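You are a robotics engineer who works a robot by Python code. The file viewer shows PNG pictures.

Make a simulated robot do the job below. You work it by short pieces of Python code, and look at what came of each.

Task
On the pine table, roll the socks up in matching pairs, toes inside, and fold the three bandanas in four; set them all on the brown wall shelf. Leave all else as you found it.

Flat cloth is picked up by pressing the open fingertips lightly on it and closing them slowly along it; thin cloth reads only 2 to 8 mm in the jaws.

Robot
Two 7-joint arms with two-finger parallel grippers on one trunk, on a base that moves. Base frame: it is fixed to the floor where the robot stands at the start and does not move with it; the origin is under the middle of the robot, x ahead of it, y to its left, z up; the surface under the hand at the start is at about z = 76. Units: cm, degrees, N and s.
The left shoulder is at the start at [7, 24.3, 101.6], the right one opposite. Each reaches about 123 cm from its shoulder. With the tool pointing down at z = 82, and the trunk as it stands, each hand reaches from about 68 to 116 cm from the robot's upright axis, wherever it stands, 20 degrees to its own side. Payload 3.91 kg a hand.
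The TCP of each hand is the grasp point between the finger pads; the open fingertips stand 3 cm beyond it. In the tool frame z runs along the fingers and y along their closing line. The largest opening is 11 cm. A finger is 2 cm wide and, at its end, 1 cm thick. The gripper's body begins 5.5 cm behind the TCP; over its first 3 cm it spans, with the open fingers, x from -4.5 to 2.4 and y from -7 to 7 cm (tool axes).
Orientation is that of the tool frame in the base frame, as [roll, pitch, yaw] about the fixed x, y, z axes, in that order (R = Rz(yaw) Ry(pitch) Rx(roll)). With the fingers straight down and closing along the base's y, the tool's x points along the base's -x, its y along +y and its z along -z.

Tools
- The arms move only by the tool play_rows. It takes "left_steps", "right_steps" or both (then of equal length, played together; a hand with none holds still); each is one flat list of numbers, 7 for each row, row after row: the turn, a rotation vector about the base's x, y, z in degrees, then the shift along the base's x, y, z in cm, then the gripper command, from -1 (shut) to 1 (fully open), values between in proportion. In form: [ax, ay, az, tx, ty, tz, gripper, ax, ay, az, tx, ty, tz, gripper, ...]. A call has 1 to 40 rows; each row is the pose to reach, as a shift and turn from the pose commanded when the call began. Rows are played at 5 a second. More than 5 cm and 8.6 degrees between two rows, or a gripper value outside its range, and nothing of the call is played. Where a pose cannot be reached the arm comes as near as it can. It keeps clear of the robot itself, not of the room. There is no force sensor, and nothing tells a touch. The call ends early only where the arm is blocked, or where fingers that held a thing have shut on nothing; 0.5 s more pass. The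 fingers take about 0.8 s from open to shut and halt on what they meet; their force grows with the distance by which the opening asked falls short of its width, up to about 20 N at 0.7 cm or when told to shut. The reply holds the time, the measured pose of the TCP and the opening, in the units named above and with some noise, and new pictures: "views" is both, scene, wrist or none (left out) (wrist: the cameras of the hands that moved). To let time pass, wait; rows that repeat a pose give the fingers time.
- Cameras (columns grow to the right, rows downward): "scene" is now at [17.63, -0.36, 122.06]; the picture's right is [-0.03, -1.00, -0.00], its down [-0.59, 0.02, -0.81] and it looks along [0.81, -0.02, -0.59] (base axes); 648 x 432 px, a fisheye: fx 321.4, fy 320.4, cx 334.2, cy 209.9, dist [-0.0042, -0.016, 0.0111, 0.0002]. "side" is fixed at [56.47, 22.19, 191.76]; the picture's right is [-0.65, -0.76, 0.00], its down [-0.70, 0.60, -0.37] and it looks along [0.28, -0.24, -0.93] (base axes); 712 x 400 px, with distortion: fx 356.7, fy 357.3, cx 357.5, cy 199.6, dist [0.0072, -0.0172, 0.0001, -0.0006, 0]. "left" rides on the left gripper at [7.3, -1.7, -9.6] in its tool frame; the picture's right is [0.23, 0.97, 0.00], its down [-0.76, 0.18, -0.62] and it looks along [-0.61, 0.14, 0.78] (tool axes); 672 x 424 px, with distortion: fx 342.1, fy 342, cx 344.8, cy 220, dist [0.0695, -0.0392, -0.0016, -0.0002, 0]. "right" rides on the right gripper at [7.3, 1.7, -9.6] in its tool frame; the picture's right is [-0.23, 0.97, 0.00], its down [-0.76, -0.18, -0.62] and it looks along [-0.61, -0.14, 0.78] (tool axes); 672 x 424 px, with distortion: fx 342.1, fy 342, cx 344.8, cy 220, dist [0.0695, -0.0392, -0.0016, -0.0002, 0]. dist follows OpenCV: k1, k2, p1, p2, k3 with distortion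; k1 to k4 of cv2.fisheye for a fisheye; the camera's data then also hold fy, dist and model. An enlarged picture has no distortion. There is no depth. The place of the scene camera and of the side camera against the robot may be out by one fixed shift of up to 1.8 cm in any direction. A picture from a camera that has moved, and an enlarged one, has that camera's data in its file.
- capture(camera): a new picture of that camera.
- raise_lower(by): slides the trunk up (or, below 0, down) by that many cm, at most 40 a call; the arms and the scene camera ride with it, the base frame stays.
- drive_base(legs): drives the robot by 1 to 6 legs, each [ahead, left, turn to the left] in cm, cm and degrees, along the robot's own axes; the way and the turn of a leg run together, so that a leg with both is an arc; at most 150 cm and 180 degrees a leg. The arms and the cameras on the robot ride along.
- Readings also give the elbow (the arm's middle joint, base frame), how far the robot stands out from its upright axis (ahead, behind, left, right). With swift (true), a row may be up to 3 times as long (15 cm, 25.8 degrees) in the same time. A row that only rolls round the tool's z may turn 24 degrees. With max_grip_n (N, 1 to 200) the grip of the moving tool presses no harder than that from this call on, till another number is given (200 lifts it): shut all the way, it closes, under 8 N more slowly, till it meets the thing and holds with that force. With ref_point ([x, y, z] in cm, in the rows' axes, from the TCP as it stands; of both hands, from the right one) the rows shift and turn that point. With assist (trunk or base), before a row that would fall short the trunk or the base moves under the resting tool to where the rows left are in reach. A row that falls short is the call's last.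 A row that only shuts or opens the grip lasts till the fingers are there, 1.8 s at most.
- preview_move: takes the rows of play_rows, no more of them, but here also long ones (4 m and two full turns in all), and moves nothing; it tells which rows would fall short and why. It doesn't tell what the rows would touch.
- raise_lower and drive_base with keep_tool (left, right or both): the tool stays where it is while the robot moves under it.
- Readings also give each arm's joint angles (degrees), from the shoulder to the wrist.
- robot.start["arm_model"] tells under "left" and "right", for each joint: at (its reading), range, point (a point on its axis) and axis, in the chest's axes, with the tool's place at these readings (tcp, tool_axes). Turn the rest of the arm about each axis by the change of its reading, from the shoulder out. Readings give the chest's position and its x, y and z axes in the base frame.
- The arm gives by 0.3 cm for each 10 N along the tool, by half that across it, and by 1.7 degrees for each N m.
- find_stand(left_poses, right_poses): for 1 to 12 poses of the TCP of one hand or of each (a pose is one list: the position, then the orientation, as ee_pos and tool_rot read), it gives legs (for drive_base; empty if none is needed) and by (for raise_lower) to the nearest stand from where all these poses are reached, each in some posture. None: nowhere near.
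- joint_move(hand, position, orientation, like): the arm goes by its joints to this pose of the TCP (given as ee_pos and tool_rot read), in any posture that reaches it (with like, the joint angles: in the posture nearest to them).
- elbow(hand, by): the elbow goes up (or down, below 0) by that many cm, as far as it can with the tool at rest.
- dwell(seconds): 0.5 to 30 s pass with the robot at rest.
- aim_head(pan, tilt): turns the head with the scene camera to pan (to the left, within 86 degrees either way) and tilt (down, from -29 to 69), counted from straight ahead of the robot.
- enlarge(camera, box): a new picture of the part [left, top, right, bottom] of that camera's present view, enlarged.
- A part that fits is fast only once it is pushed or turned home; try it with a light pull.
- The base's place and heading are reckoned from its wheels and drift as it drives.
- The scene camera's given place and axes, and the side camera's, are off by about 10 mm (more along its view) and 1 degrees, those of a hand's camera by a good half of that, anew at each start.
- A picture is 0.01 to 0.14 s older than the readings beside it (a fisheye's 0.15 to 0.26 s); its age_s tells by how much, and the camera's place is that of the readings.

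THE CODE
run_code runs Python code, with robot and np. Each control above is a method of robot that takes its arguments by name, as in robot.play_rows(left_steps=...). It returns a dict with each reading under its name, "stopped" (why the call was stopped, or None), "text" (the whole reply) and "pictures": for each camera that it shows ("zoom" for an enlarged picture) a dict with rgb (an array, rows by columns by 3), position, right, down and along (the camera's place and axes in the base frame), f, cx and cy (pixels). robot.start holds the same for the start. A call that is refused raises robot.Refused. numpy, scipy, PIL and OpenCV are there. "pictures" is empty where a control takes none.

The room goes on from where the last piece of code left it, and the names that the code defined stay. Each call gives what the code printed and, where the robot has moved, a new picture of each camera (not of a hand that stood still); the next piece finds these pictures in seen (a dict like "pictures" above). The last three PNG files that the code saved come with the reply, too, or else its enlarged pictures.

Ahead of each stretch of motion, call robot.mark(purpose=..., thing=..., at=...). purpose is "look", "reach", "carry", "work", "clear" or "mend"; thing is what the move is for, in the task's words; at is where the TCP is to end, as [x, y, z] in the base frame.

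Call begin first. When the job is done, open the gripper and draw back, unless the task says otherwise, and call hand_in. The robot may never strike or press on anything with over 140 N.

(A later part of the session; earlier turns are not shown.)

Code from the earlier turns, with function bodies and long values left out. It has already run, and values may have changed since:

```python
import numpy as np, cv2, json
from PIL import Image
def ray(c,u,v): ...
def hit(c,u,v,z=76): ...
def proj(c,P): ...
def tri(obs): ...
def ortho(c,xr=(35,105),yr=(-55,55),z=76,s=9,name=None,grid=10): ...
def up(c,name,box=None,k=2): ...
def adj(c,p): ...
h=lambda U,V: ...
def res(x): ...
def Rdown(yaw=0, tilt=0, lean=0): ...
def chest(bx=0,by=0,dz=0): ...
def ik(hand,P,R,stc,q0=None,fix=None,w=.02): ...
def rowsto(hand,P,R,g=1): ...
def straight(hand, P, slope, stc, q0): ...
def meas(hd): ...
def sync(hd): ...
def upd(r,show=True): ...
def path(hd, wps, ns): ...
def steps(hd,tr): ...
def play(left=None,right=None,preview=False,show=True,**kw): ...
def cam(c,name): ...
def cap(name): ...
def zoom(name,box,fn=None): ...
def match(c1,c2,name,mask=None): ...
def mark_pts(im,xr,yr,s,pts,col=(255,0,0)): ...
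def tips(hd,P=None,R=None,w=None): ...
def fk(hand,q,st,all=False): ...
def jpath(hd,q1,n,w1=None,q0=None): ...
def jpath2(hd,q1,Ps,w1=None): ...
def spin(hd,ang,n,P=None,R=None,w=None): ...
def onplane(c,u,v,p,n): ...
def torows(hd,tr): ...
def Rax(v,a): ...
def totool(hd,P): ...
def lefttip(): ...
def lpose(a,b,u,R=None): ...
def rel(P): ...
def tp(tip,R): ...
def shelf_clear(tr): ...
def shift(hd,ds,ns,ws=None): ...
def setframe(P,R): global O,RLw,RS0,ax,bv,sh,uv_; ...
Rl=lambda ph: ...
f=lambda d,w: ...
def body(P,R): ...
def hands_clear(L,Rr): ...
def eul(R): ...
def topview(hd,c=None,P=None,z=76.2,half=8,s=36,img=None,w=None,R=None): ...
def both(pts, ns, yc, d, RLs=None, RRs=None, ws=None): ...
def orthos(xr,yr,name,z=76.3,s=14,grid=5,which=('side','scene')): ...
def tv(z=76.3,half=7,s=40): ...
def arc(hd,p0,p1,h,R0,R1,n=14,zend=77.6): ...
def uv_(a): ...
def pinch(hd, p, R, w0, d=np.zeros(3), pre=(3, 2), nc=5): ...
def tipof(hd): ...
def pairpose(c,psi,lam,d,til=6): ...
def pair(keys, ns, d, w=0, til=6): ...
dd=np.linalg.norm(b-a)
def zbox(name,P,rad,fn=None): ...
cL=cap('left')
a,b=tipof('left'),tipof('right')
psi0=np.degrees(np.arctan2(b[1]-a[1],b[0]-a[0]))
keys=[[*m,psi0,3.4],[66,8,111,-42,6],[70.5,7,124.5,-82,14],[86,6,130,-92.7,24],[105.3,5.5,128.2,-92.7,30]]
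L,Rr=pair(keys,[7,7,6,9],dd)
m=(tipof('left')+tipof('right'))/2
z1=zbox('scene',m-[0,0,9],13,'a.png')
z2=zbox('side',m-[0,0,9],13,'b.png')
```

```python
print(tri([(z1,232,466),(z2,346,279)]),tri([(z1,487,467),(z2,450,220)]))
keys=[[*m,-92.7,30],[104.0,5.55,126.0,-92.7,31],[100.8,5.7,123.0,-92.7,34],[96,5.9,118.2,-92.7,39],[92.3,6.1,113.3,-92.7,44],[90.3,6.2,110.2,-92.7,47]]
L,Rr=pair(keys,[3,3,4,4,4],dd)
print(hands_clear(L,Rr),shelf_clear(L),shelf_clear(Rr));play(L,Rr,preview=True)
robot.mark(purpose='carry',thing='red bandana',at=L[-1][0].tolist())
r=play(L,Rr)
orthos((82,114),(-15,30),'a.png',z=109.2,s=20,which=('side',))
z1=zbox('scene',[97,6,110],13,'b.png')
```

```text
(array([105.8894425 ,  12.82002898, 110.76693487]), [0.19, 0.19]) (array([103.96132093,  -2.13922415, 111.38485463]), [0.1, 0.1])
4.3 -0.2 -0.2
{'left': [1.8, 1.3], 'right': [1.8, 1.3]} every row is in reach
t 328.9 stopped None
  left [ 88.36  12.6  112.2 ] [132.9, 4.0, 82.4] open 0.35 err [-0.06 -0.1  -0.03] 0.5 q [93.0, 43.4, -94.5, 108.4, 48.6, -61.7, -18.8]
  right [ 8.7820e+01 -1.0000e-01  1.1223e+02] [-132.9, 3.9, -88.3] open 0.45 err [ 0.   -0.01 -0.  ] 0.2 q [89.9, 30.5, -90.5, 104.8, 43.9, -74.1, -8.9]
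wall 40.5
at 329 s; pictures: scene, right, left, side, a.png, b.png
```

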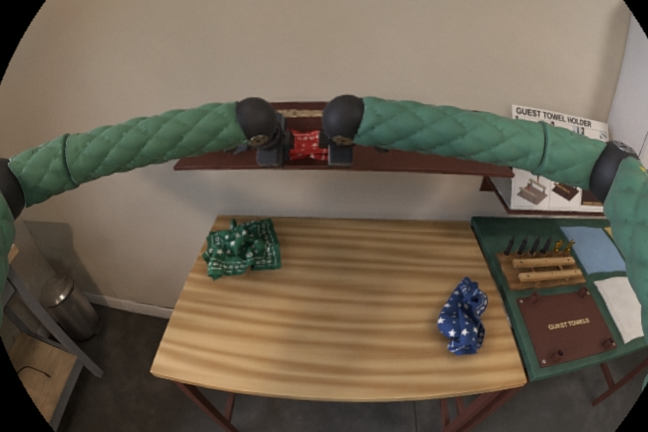

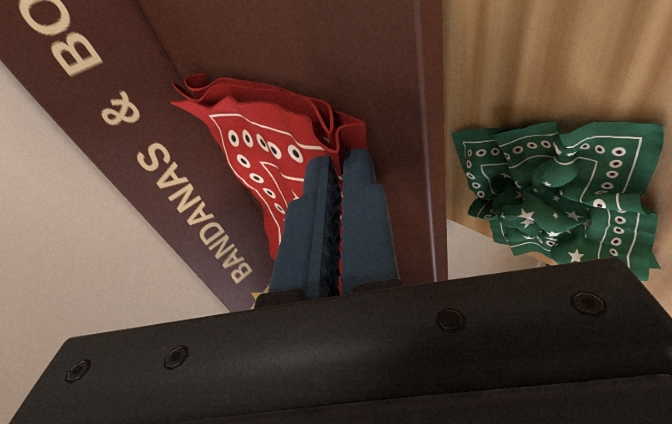

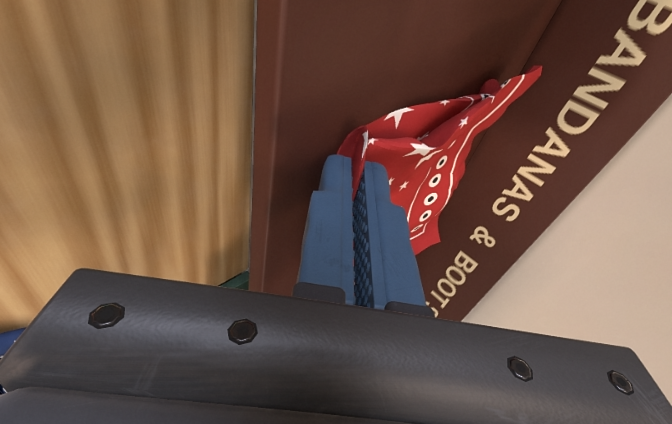

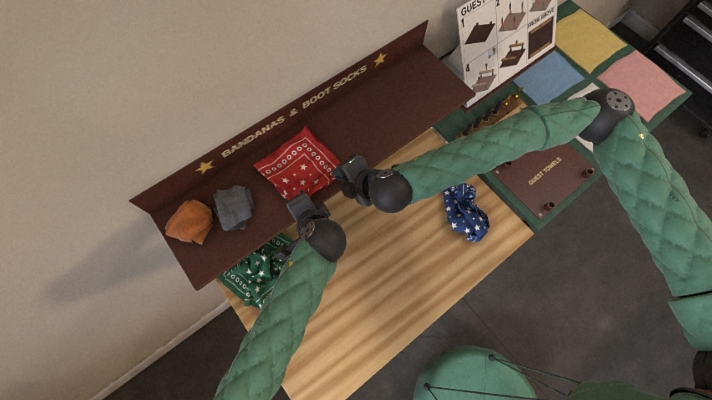

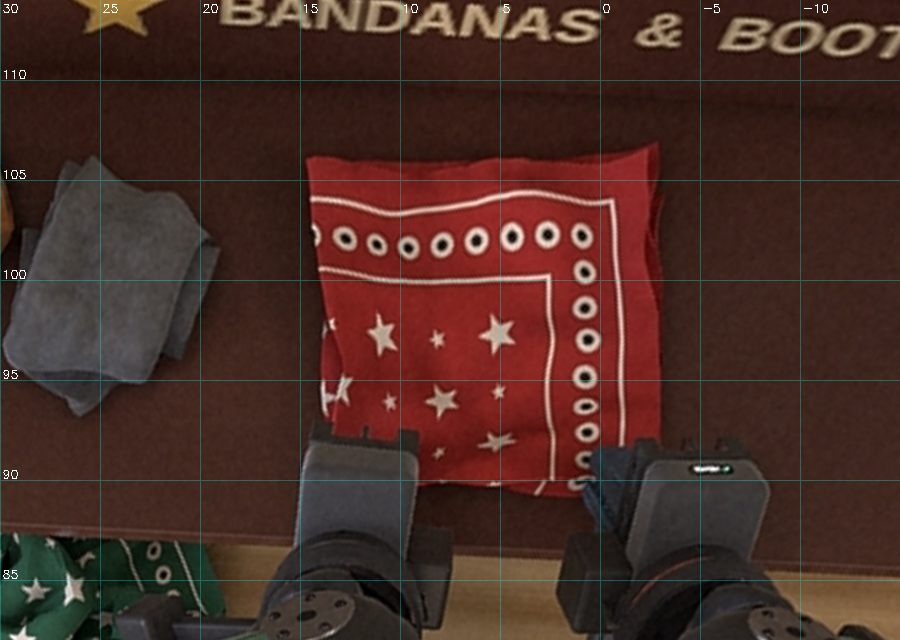

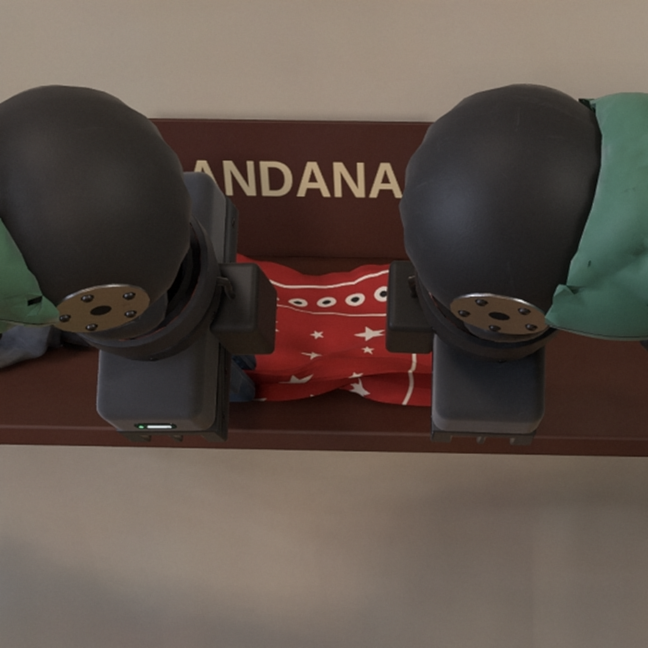

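```python
m=(tipof('left')+tipof('right'))/2
keys=[[*m,-92.7,47],[90.0,6.2,110.8,-92.7,47],[86.3,6.4,111.3,-92.7,47],[79,8,110,-92.7,40]]
L,Rr=pair(keys,[3,4,4],[dd,dd,dd,dd+5],w=[0,2.0,2.4,3.6])
L=[(P,R,max(w,1.5)) for P,R,w in L];Rr=[(P,R,max(w,1.5)) for P,R,w in Rr]
print([shelf_clear([x]) for x in L])
```

```text
[np.float64(-0.6), np.float64(-0.3), np.float64(-0.3), np.float64(-0.2), np.float64(-0.0), np.float64(0.2), np.float64(1.1), np.float64(2.6), np.float64(3.5), np.float64(4.9), np.float64(5.7)]
at 329 s; pictures: none, as the robot has not moved
```

```python
robot.mark(purpose='clear',thing='red bandana',at=L[-1][0].tolist())
r=play(L,Rr)
orthos((82,114),(-15,45),'a.png',z=109.2,s=16,which=('side',))
orthos((75,111),(10,48),'b.png',z=76.5,s=18)
```

```text
t 331.8 stopped None
  left [ 77.51  16.91 112.27] [140.0, 4.9, 83.1] open 3.64 err [ 0.01 -0.07 -0.02] 0.5 q [94.7, 52.2, -94.3, 121.4, 55.9, -67.2, -18.0]
  right [ 76.74  -0.82 112.17] [-139.8, 4.4, -88.7] open 3.61 err [ 0.08 -0.02 -0.12] 0.2 q [90.1, 34.1, -89.1, 117.6, 50.3, -82.1, -3.7]
wall 12.9
at 332 s; pictures: scene, right, left, side, a.png, b.png
```

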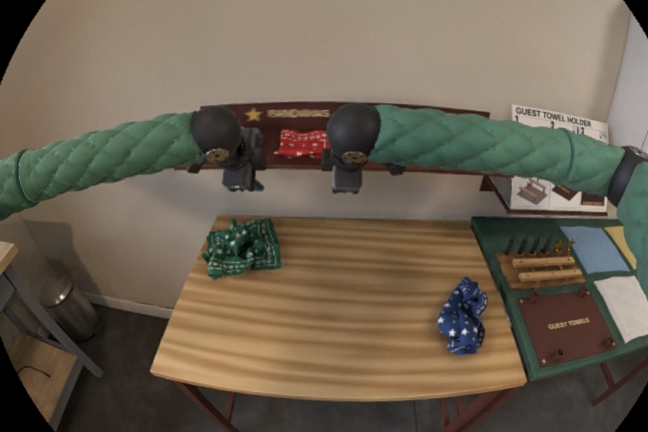

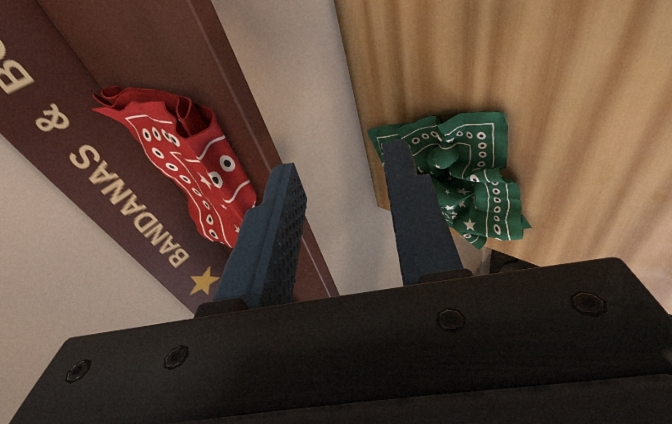

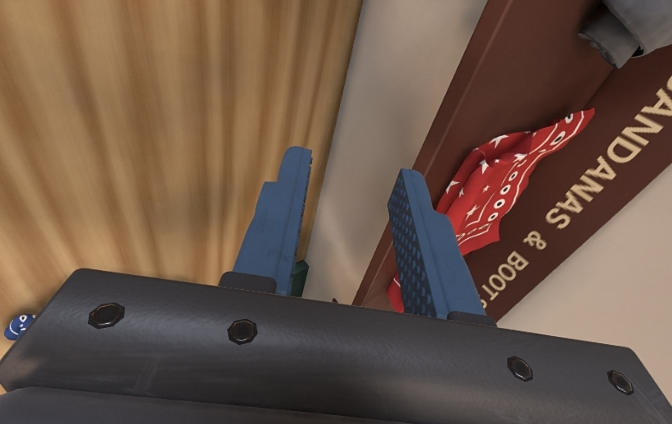

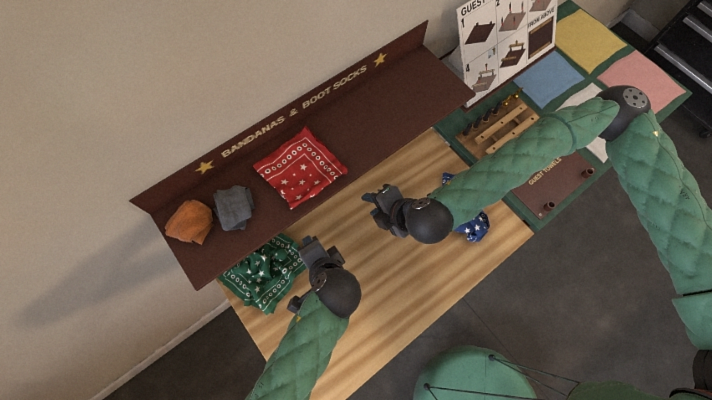

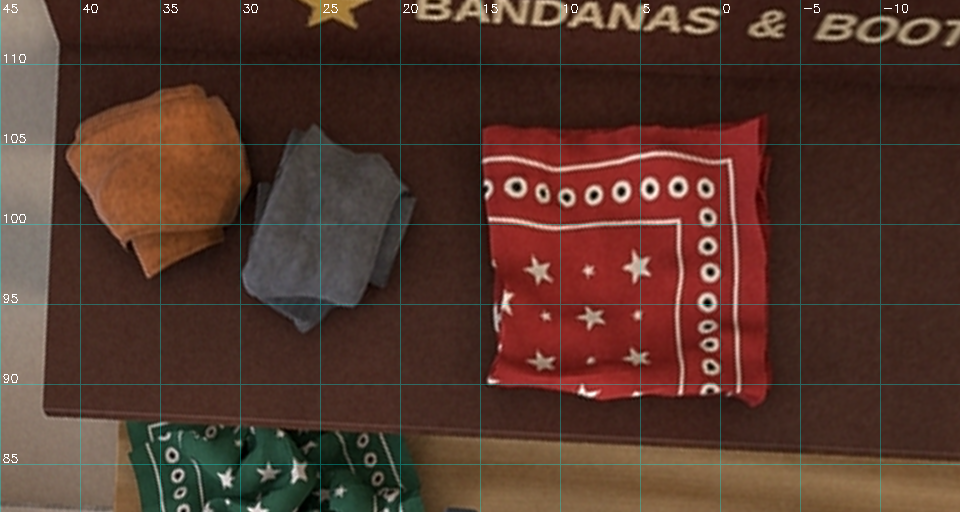

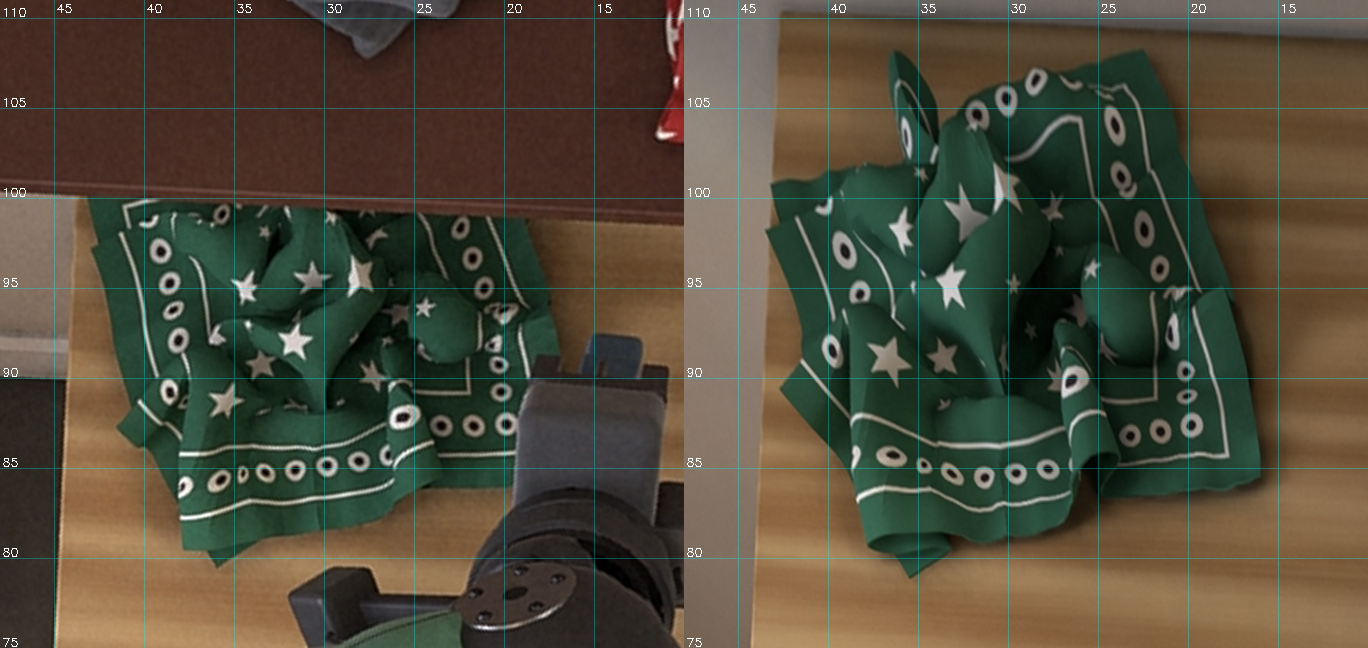

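```python
RA=Rdown(95,0,-12)
pA=np.array([85.6,18.0,79.2])
Rr=path('right',[(tp([79,5,97],Rdown(90,3,-30)),Rdown(90,3,-30),3.8),(tp([82,15,85],Rdown(94,0,-20)),Rdown(94,0,-20),3.8),(tp(pA,RA),RA,3.8)],[5,6,4])
RB=Rdown(-90,0,10)
L=path('left',[(tp([74,30,102],Rdown(-92,3,28)),Rdown(-92,3,28),3.8),(tp([73,41,90],RB),RB,3.8)],[6,9])
print(hands_clear(L,Rr),shelf_clear(L),shelf_clear(Rr));play(L,Rr,preview=True)
robot.mark(purpose='reach',thing='green bandana',at=Rr[-1][0].tolist())
r=play(L,Rr)
Image.fromarray(topview('right',c=np.array([86,19]),P=[86.1,18,79],R=Rdown(95),z=76.3,half=8,s=45,img=cap('right'))).save('a.png')
```

```text
9.9 6.0 3.6
{'left': [3.3, 2.1], 'right': [3.3, 2.1]} every row is in reach
t 336.0 stopped None
  left [72.41 40.88 92.89] [170.1, 0.4, 89.7] open 3.64 err [-0.07 -0.12 -0.06] 0.5 q [87.5, 66.9, -102.6, 111.6, 75.7, -69.2, -42.4]
  right [85.08 17.92 82.15] [-168.1, 0.1, -84.9] open 3.61 err [ 0.1  -0.03  0.02] 0.2 q [74.7, 7.0, -95.2, 73.9, 65.6, -73.7, -23.5]
wall 4.0
at 336 s; pictures: scene, right, left, side, a.png
```

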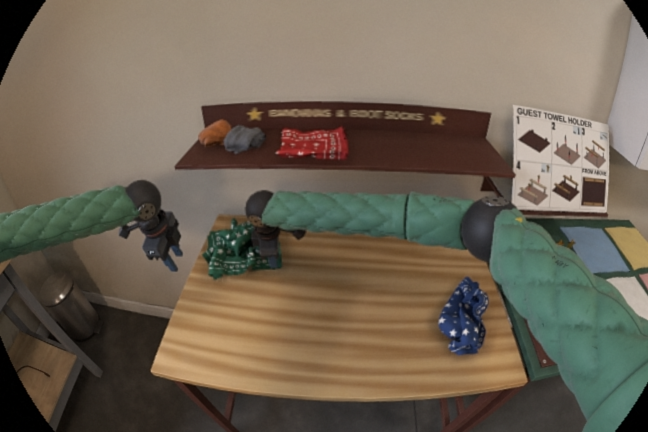

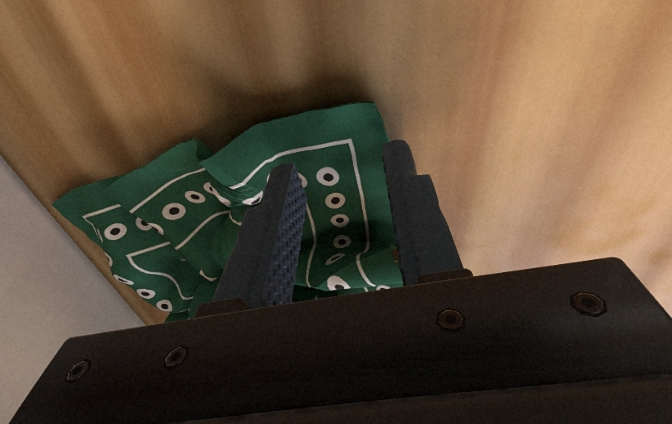

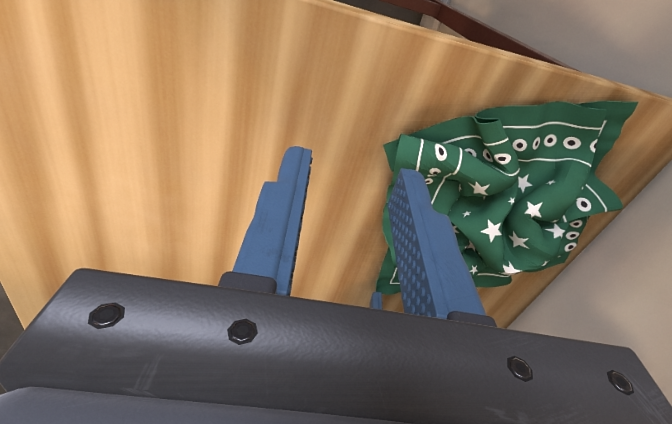

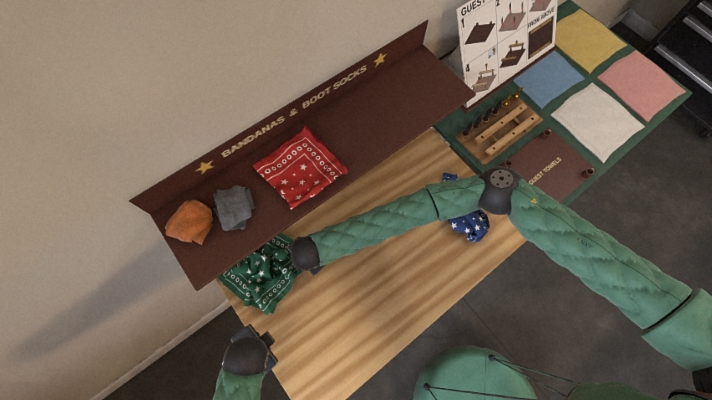

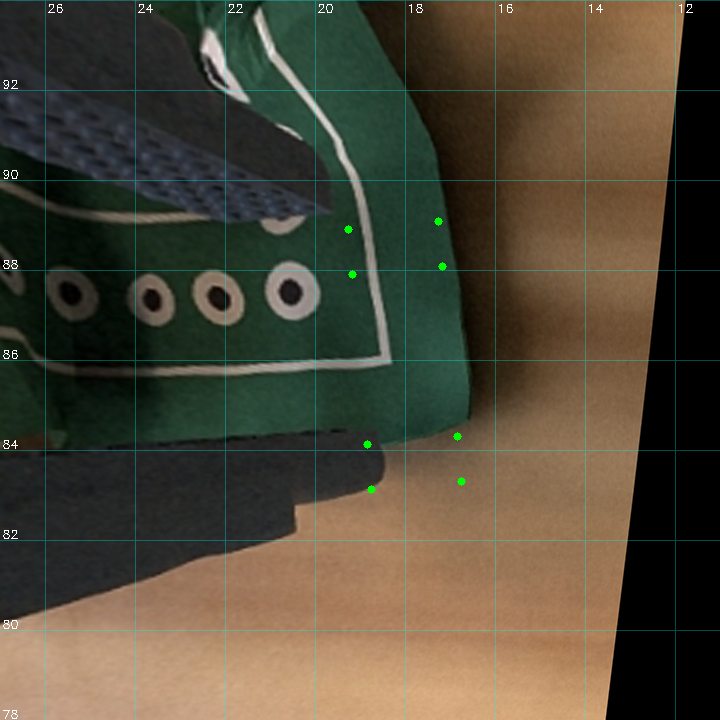

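```python
RA=Rdown(95);pA=np.array([86.95,18.3,75.92])
Rr=pinch('right',pA,RA,3.8,pre=(4,2),nc=4)
print(shelf_clear(Rr))
robot.mark(purpose='reach',thing='green bandana',at=Rr[-1][0].tolist())
r=play(None,Rr)
```

```text
2.5
t 339.0 stopped None
  left [72.4  40.89 92.92] [170.1, 0.4, 89.7] open 3.64 err [-0.08 -0.11 -0.03] 0.5 q [87.5, 66.8, -102.6, 111.5, 75.7, -69.2, -42.4]
  right [87.05 18.3  79.2 ] [179.9, -0.2, -84.9] open 0.26 err [0.1  0.   0.28] 0.2 q [72.2, 2.0, -92.3, 60.1, 75.4, -78.6, -35.2]
wall 13.1
at 339 s; pictures: scene, right, side
```

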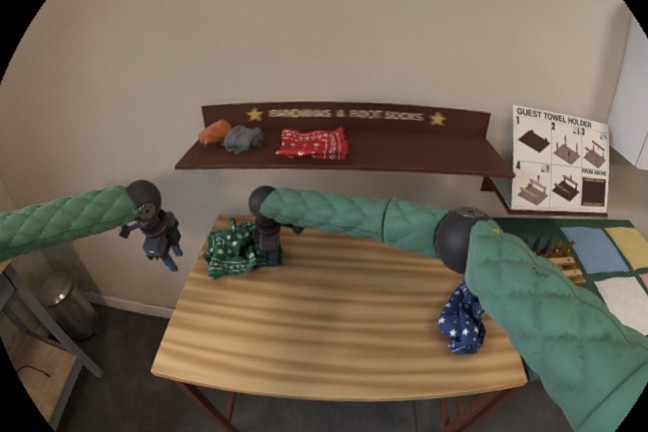

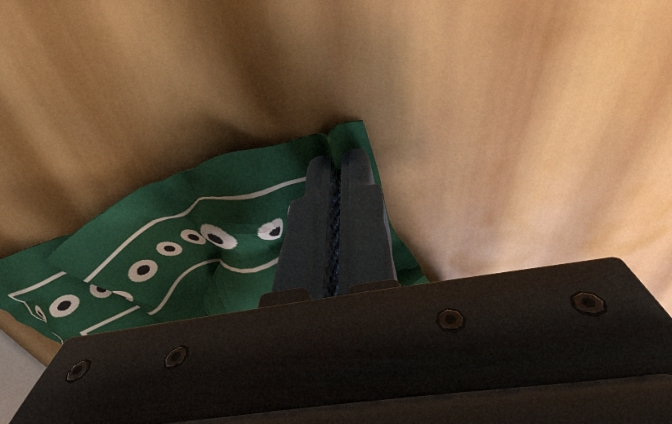

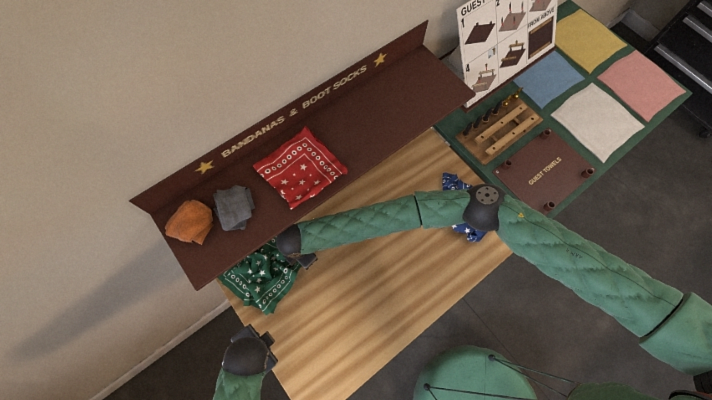

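```python
Rr=path('right',[(tp([85,16.5,77.4],RA),RA,0),(tp([79,9.5,79.5],RA),Rdown(90),0),(tp([74.5,2.5,80.5],RA),Rdown(86),0)],[3,5,6])
print(shelf_clear(Rr))
robot.mark(purpose='work',thing='green bandana',at=Rr[-1][0].tolist())
r=play(None,Rr)
orthos((65,111),(-5,48),'b.png',z=76.5,s=14)
up(cap('left'),'a.png')
```

```text
2.5
t 342.4 stopped None
  left [72.43 40.89 92.91] [170.1, 0.4, 89.7] open 3.64 err [-0.05 -0.11 -0.04] 0.5 q [87.4, 66.9, -102.6, 111.4, 75.8, -69.1, -42.6]
  right [74.59  2.46 83.46] [179.9, 0.1, -93.9] open 0.26 err [ 0.09 -0.04 -0.04] 0.2 q [72.7, 25.0, -92.5, 95.8, 72.9, -81.6, -13.8]
wall 21.6
at 342 s; pictures: scene, right, side, b.png, a.png
```

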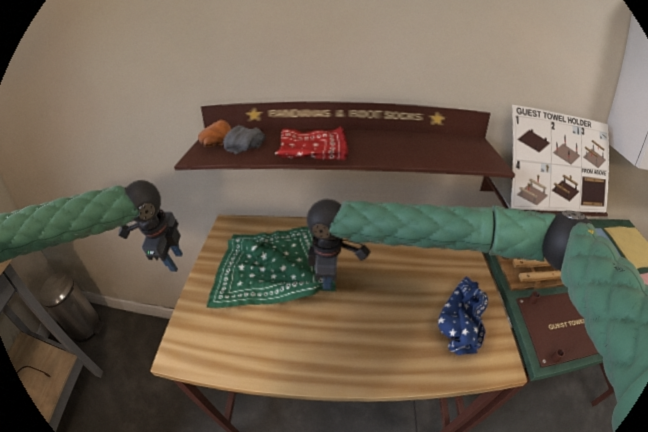

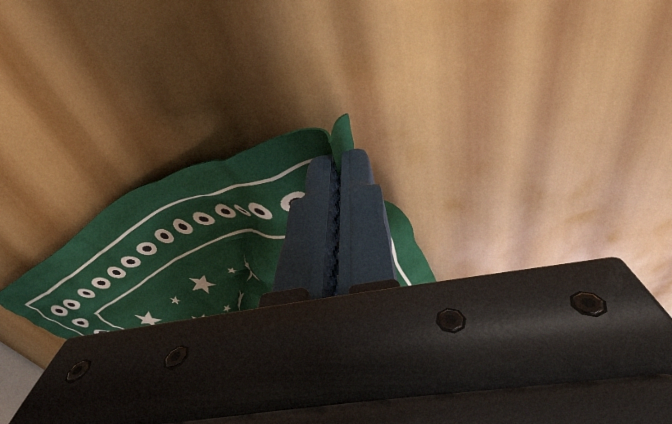

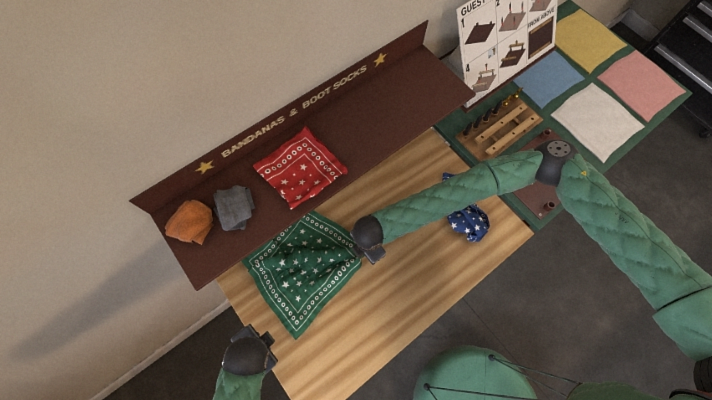

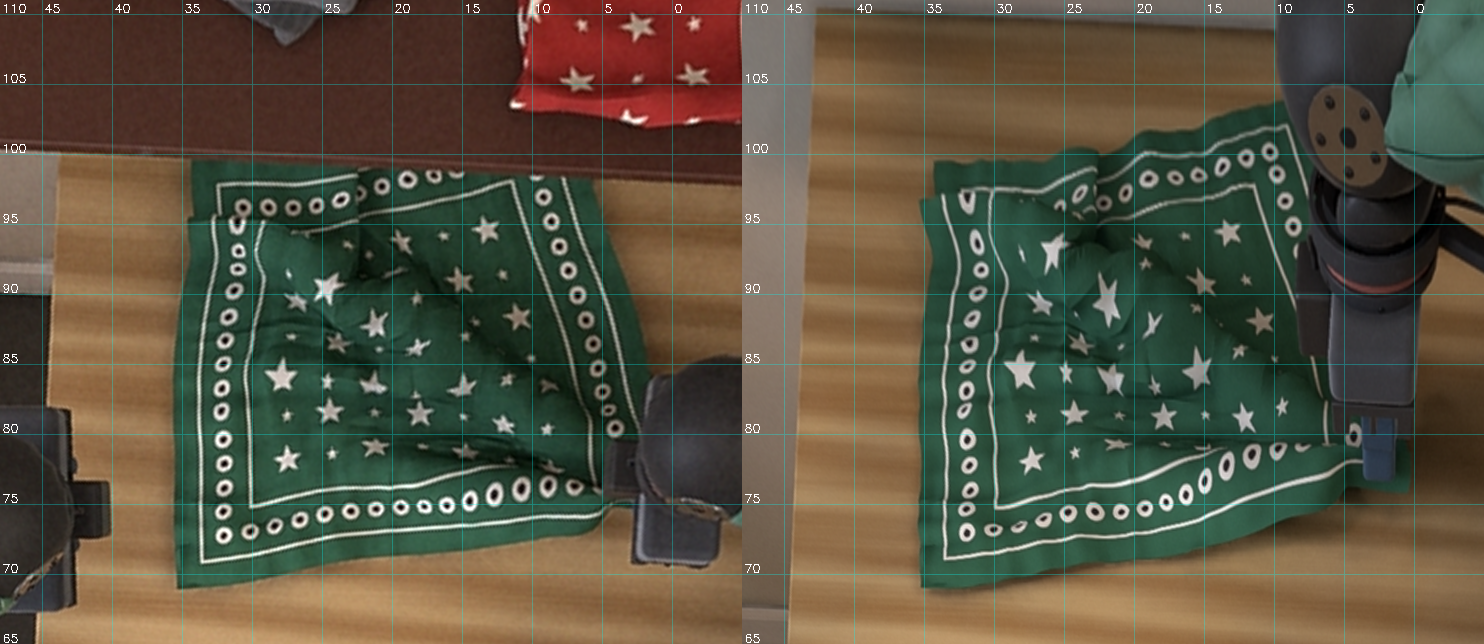

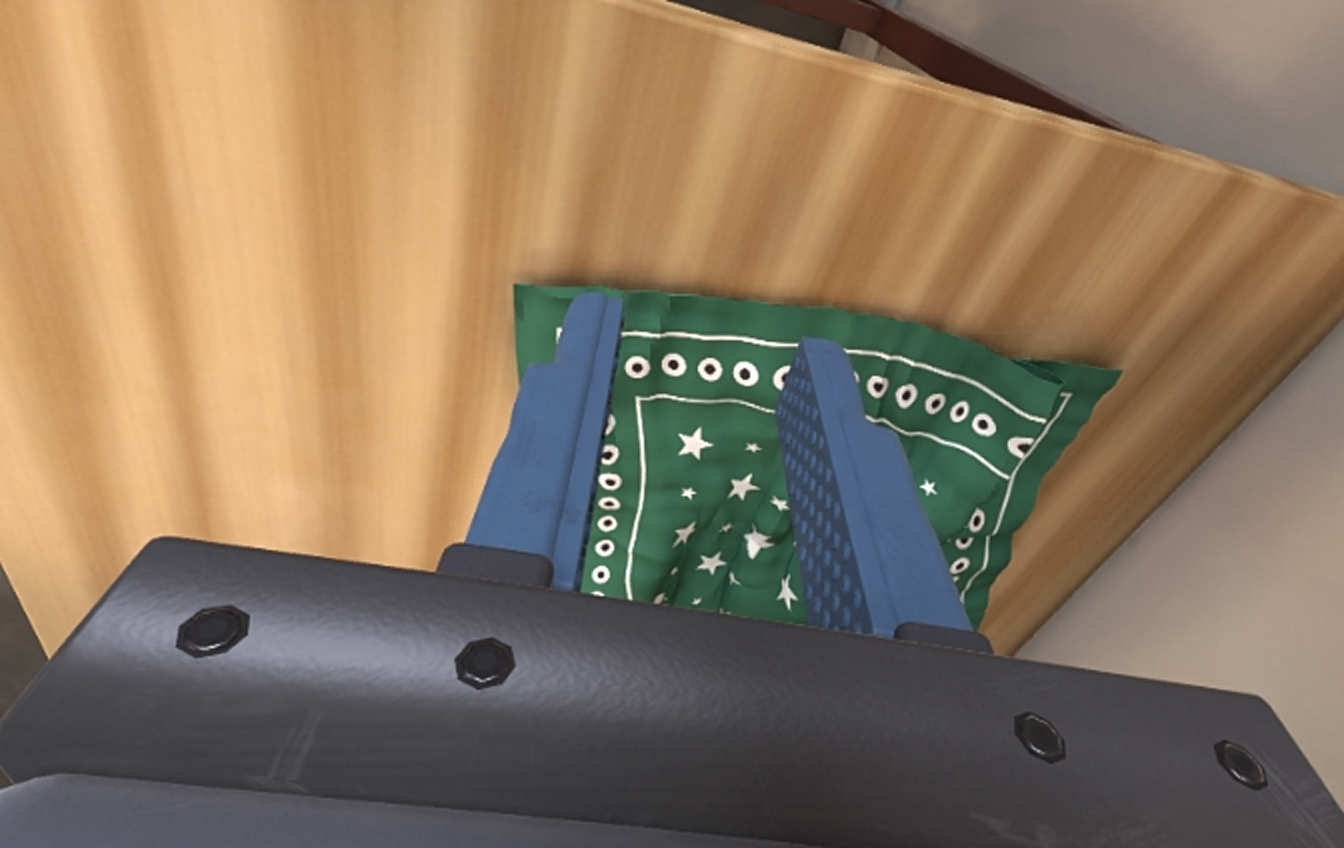

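```python
cL=cap('left');Bc=hit(cL,257,142,76.15);print(Bc,hit(cL,259,190,76.15),hit(cL,330,147,76.15))
u,n=uv_(-86)
RB=Rdown(-86);pB=Bc+1.7*u+2.55*n;pB[2]=75.92;print(pB)
L=path('left',[(tp(pB+[0,.3,3],RB),RB,3.8)],[6])
robot.mark(purpose='reach',thing='green bandana',at=tp(pB,RB).tolist())
r=play(L,None)
Image.fromarray(topview('left',c=pB[:2],P=tp(pB,RB),z=76.15,half=7,s=45,img=cap('left'))).save('a.png')
```

```text
[69.09233543 34.37143465 76.15      ] [69.54496654 29.68361698 76.15      ] [75.02717273 34.77189481 76.15      ]
[71.75470976 32.85345478 75.92      ]
t 344.5 stopped None
  left [71.76 33.1  81.89] [-180.0, 0.1, 93.7] open 3.64 err [ 0.01 -0.05 -0.03] 0.3 q [80.8, 56.3, -105.7, 105.6, 77.7, -68.8, -34.0]
  right [74.6   2.44 83.49] [179.9, 0.1, -93.9] open 0.26 err [ 0.1  -0.06 -0.01] 0.2 q [73.2, 25.0, -93.1, 95.8, 73.2, -81.1, -13.6]
wall 12.1
at 345 s; pictures: scene, left, side, a.png
```

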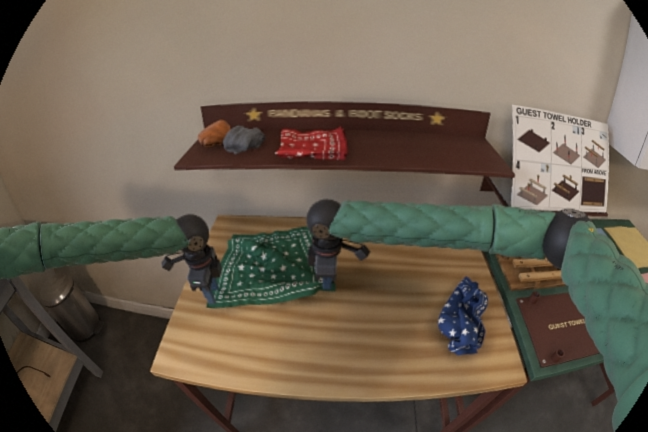

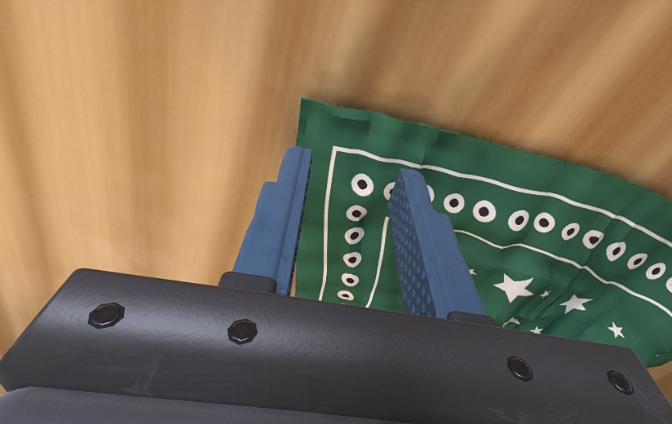

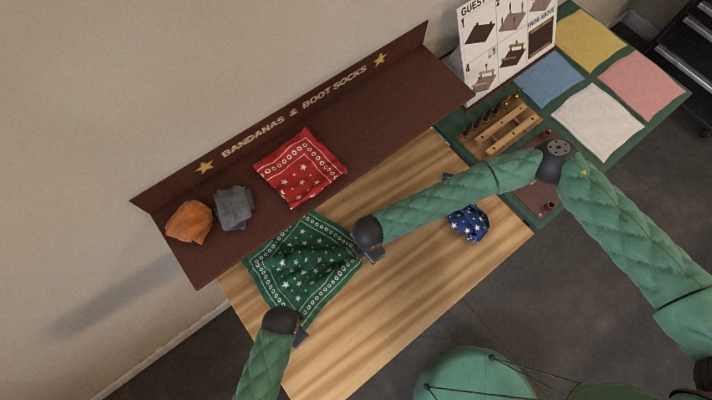

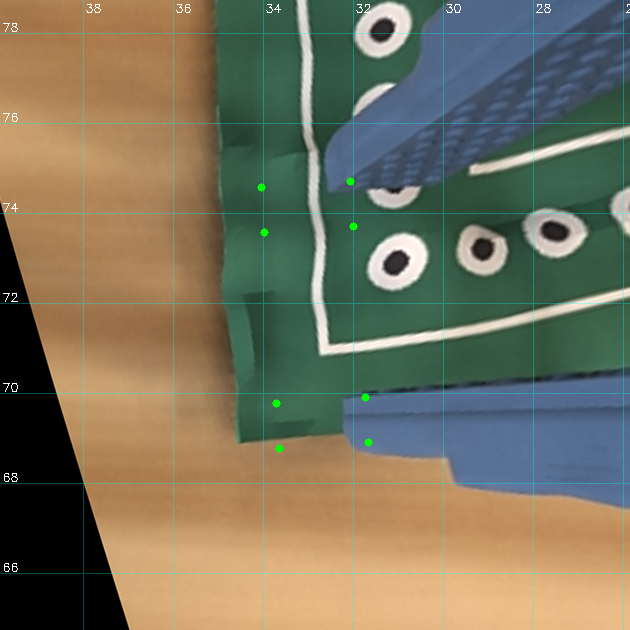

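```python
pB=pB+[0,.1,0]
L=pinch('left',pB,RB,3.8,pre=(2,2),nc=4)
r=play(L,None)
print(np.linalg.norm(tipof('left')-tipof('right')))
```

```text
t 352.2 stopped None
  left [71.87 32.85 79.23] [-180.0, 0.3, 94.0] open 0.44 err [ 0.12 -0.1   0.31] 0.3 q [79.5, 55.2, -106.8, 103.9, 76.9, -66.5, -33.6]
  right [74.58  2.46 83.5 ] [179.9, 0.1, -93.9] open 0.26 err [ 0.08 -0.04  0.  ] 0.2 q [73.2, 24.9, -93.1, 95.8, 73.3, -81.2, -13.6]
wall 49.6
30.918051787143302
at 352 s; pictures: scene, left, side
```

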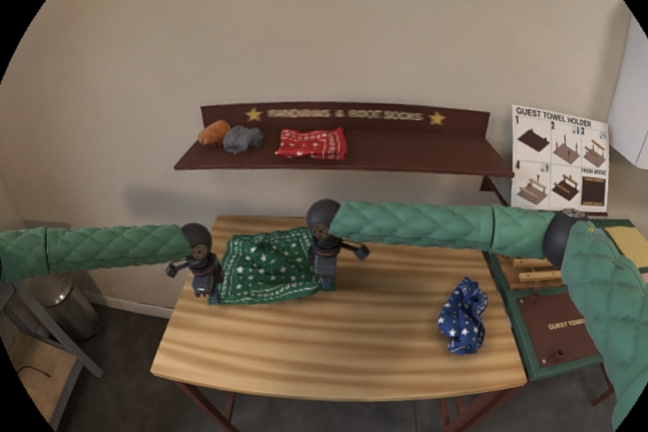

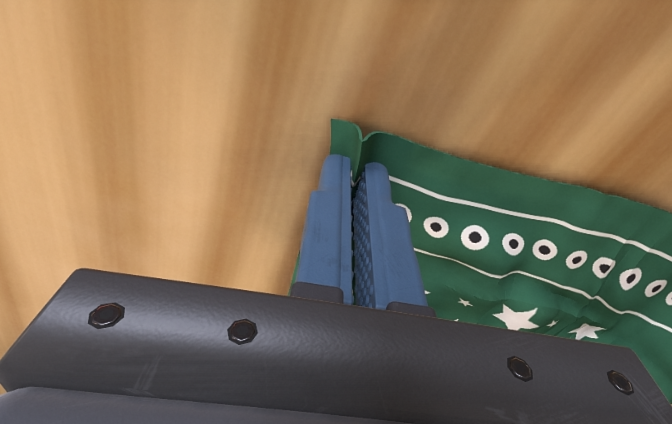

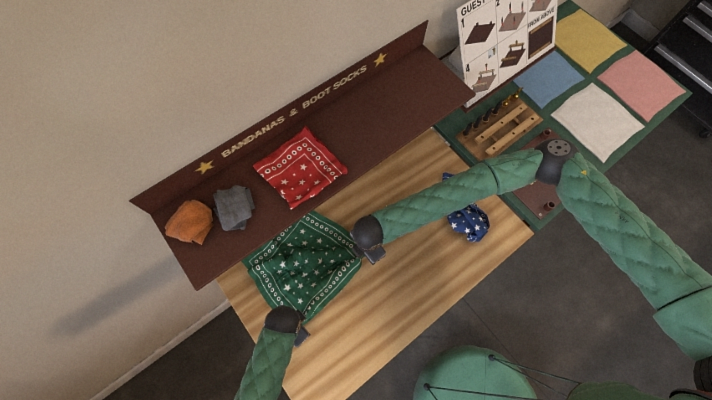

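```python
L,Rr=both([(72.5,91),(69.5,104),(63,101),(55,90.5)],[5,6,4,7],[17,15,14,14],30.7)
print(shelf_clear(L),shelf_clear(Rr));play(L,Rr,preview=True)
robot.mark(purpose='work',thing='green bandana',at=L[-1][0].tolist())
r=play(L,Rr)
orthos((50,90),(-10,40),'b.png',z=76.2,s=14)
```

```text
8.6 7.6
{'left': [2.9, 0.8], 'right': [2.9, 0.8]} every row is in reach
t 357.1 stopped None
  left [55.   29.28 90.52] [-179.8, 0.4, 89.8] open 0.25 err [ 0.   -0.07  0.02] 0.5 q [86.0, 65.8, -107.3, 130.8, 74.5, -75.1, -22.9]
  right [55.04 -1.37 90.5 ] [-179.9, 0.1, -89.9] open 0.26 err [ 0.04 -0.02  0.  ] 0.2 q [74.2, 34.1, -93.7, 124.9, 71.5, -87.2, 1.6]
wall 31.2
at 357 s; pictures: scene, right, left, side, b.png
```

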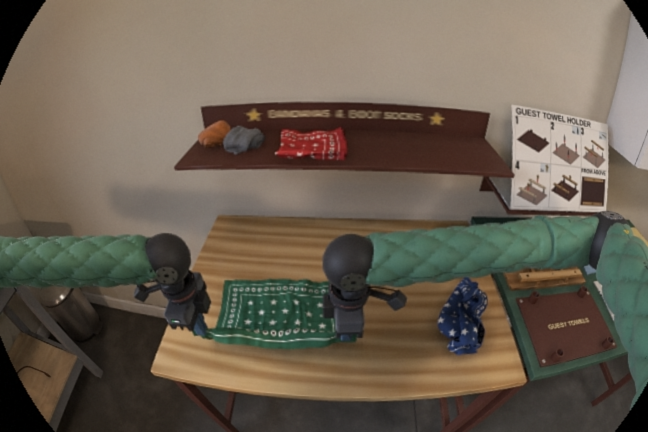

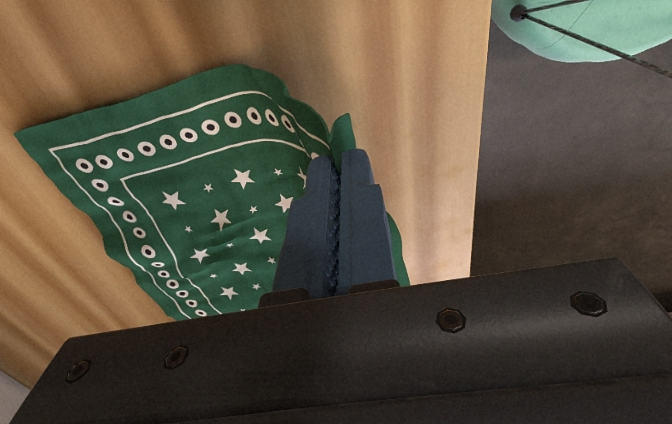

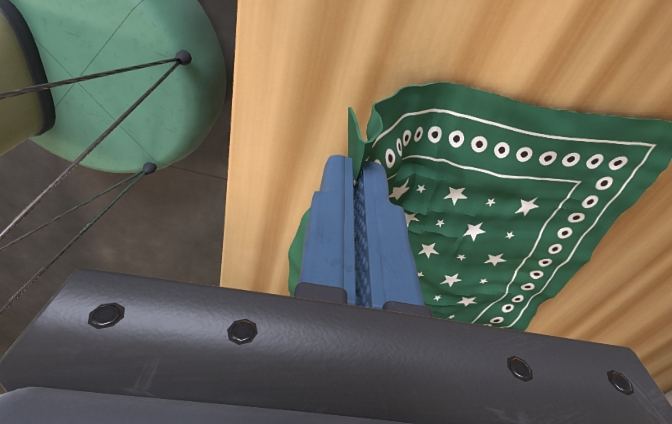

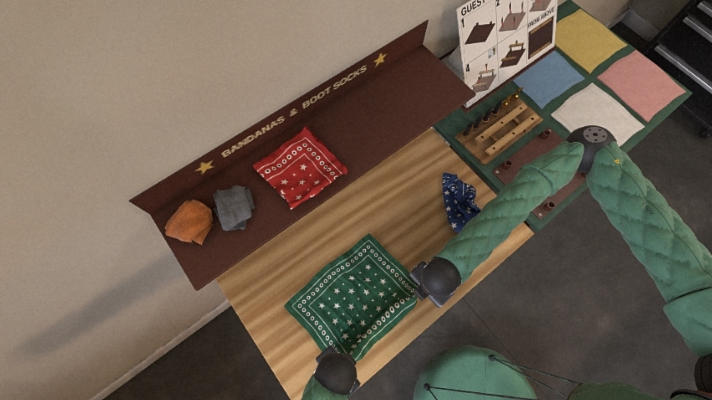

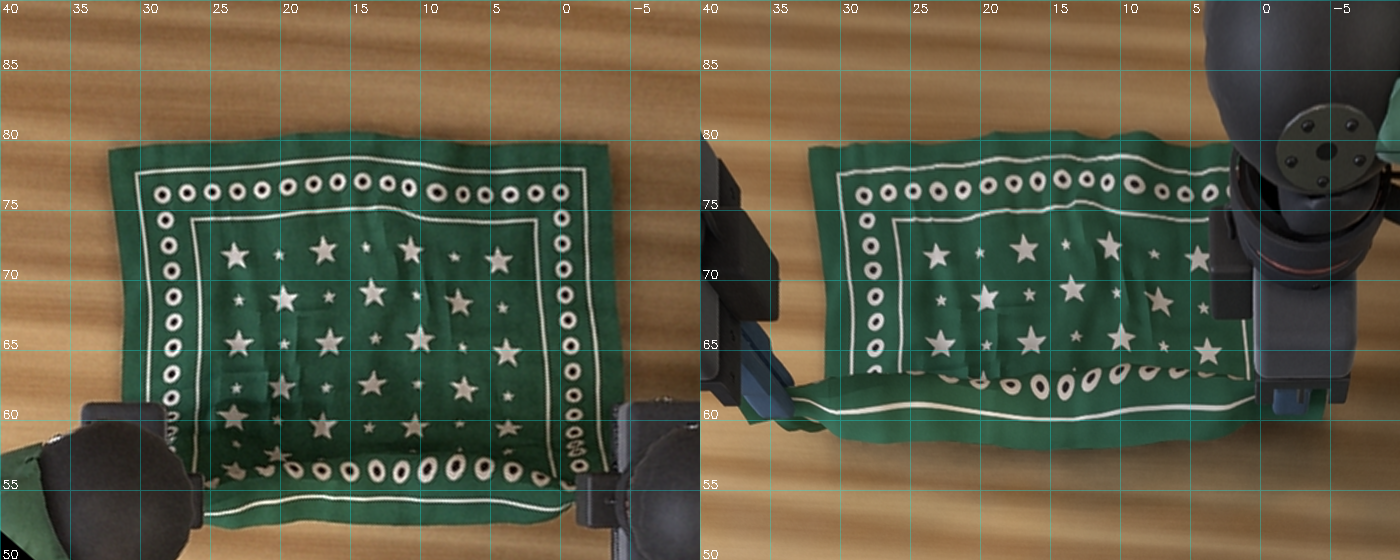

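```python
L,Rr=both([(62.5,91.8),(70.5,87.5),(75.3,80.5)],[4,4,5],[14.1,14.3,14.4],30.8)
play(L,Rr,preview=True)
robot.mark(purpose='work',thing='green bandana',at=L[-1][0].tolist())
r=play(L,Rr)
orthos((50,90),(-10,40),'b.png',z=76.3,s=14)
tv(half=8,s=36)
```

```text
{'left': [2.5, 0.0], 'right': [2.5, 0.0]} every row is in reach
t 360.4 stopped None
  left [75.38 29.74 80.49] [-179.8, 0.4, 89.8] open 0.25 err [ 0.08 -0.06 -0.01] 0.5 q [80.7, 50.8, -106.0, 100.2, 79.3, -67.9, -37.9]
  right [75.35 -1.05 80.52] [-179.9, 0.1, -89.8] open 0.26 err [ 0.05 -0.05  0.02] 0.2 q [71.7, 27.5, -93.8, 95.1, 71.9, -79.1, -20.3]
wall 18.3
at 360 s; pictures: scene, right, left, side, b.png, a.png
```

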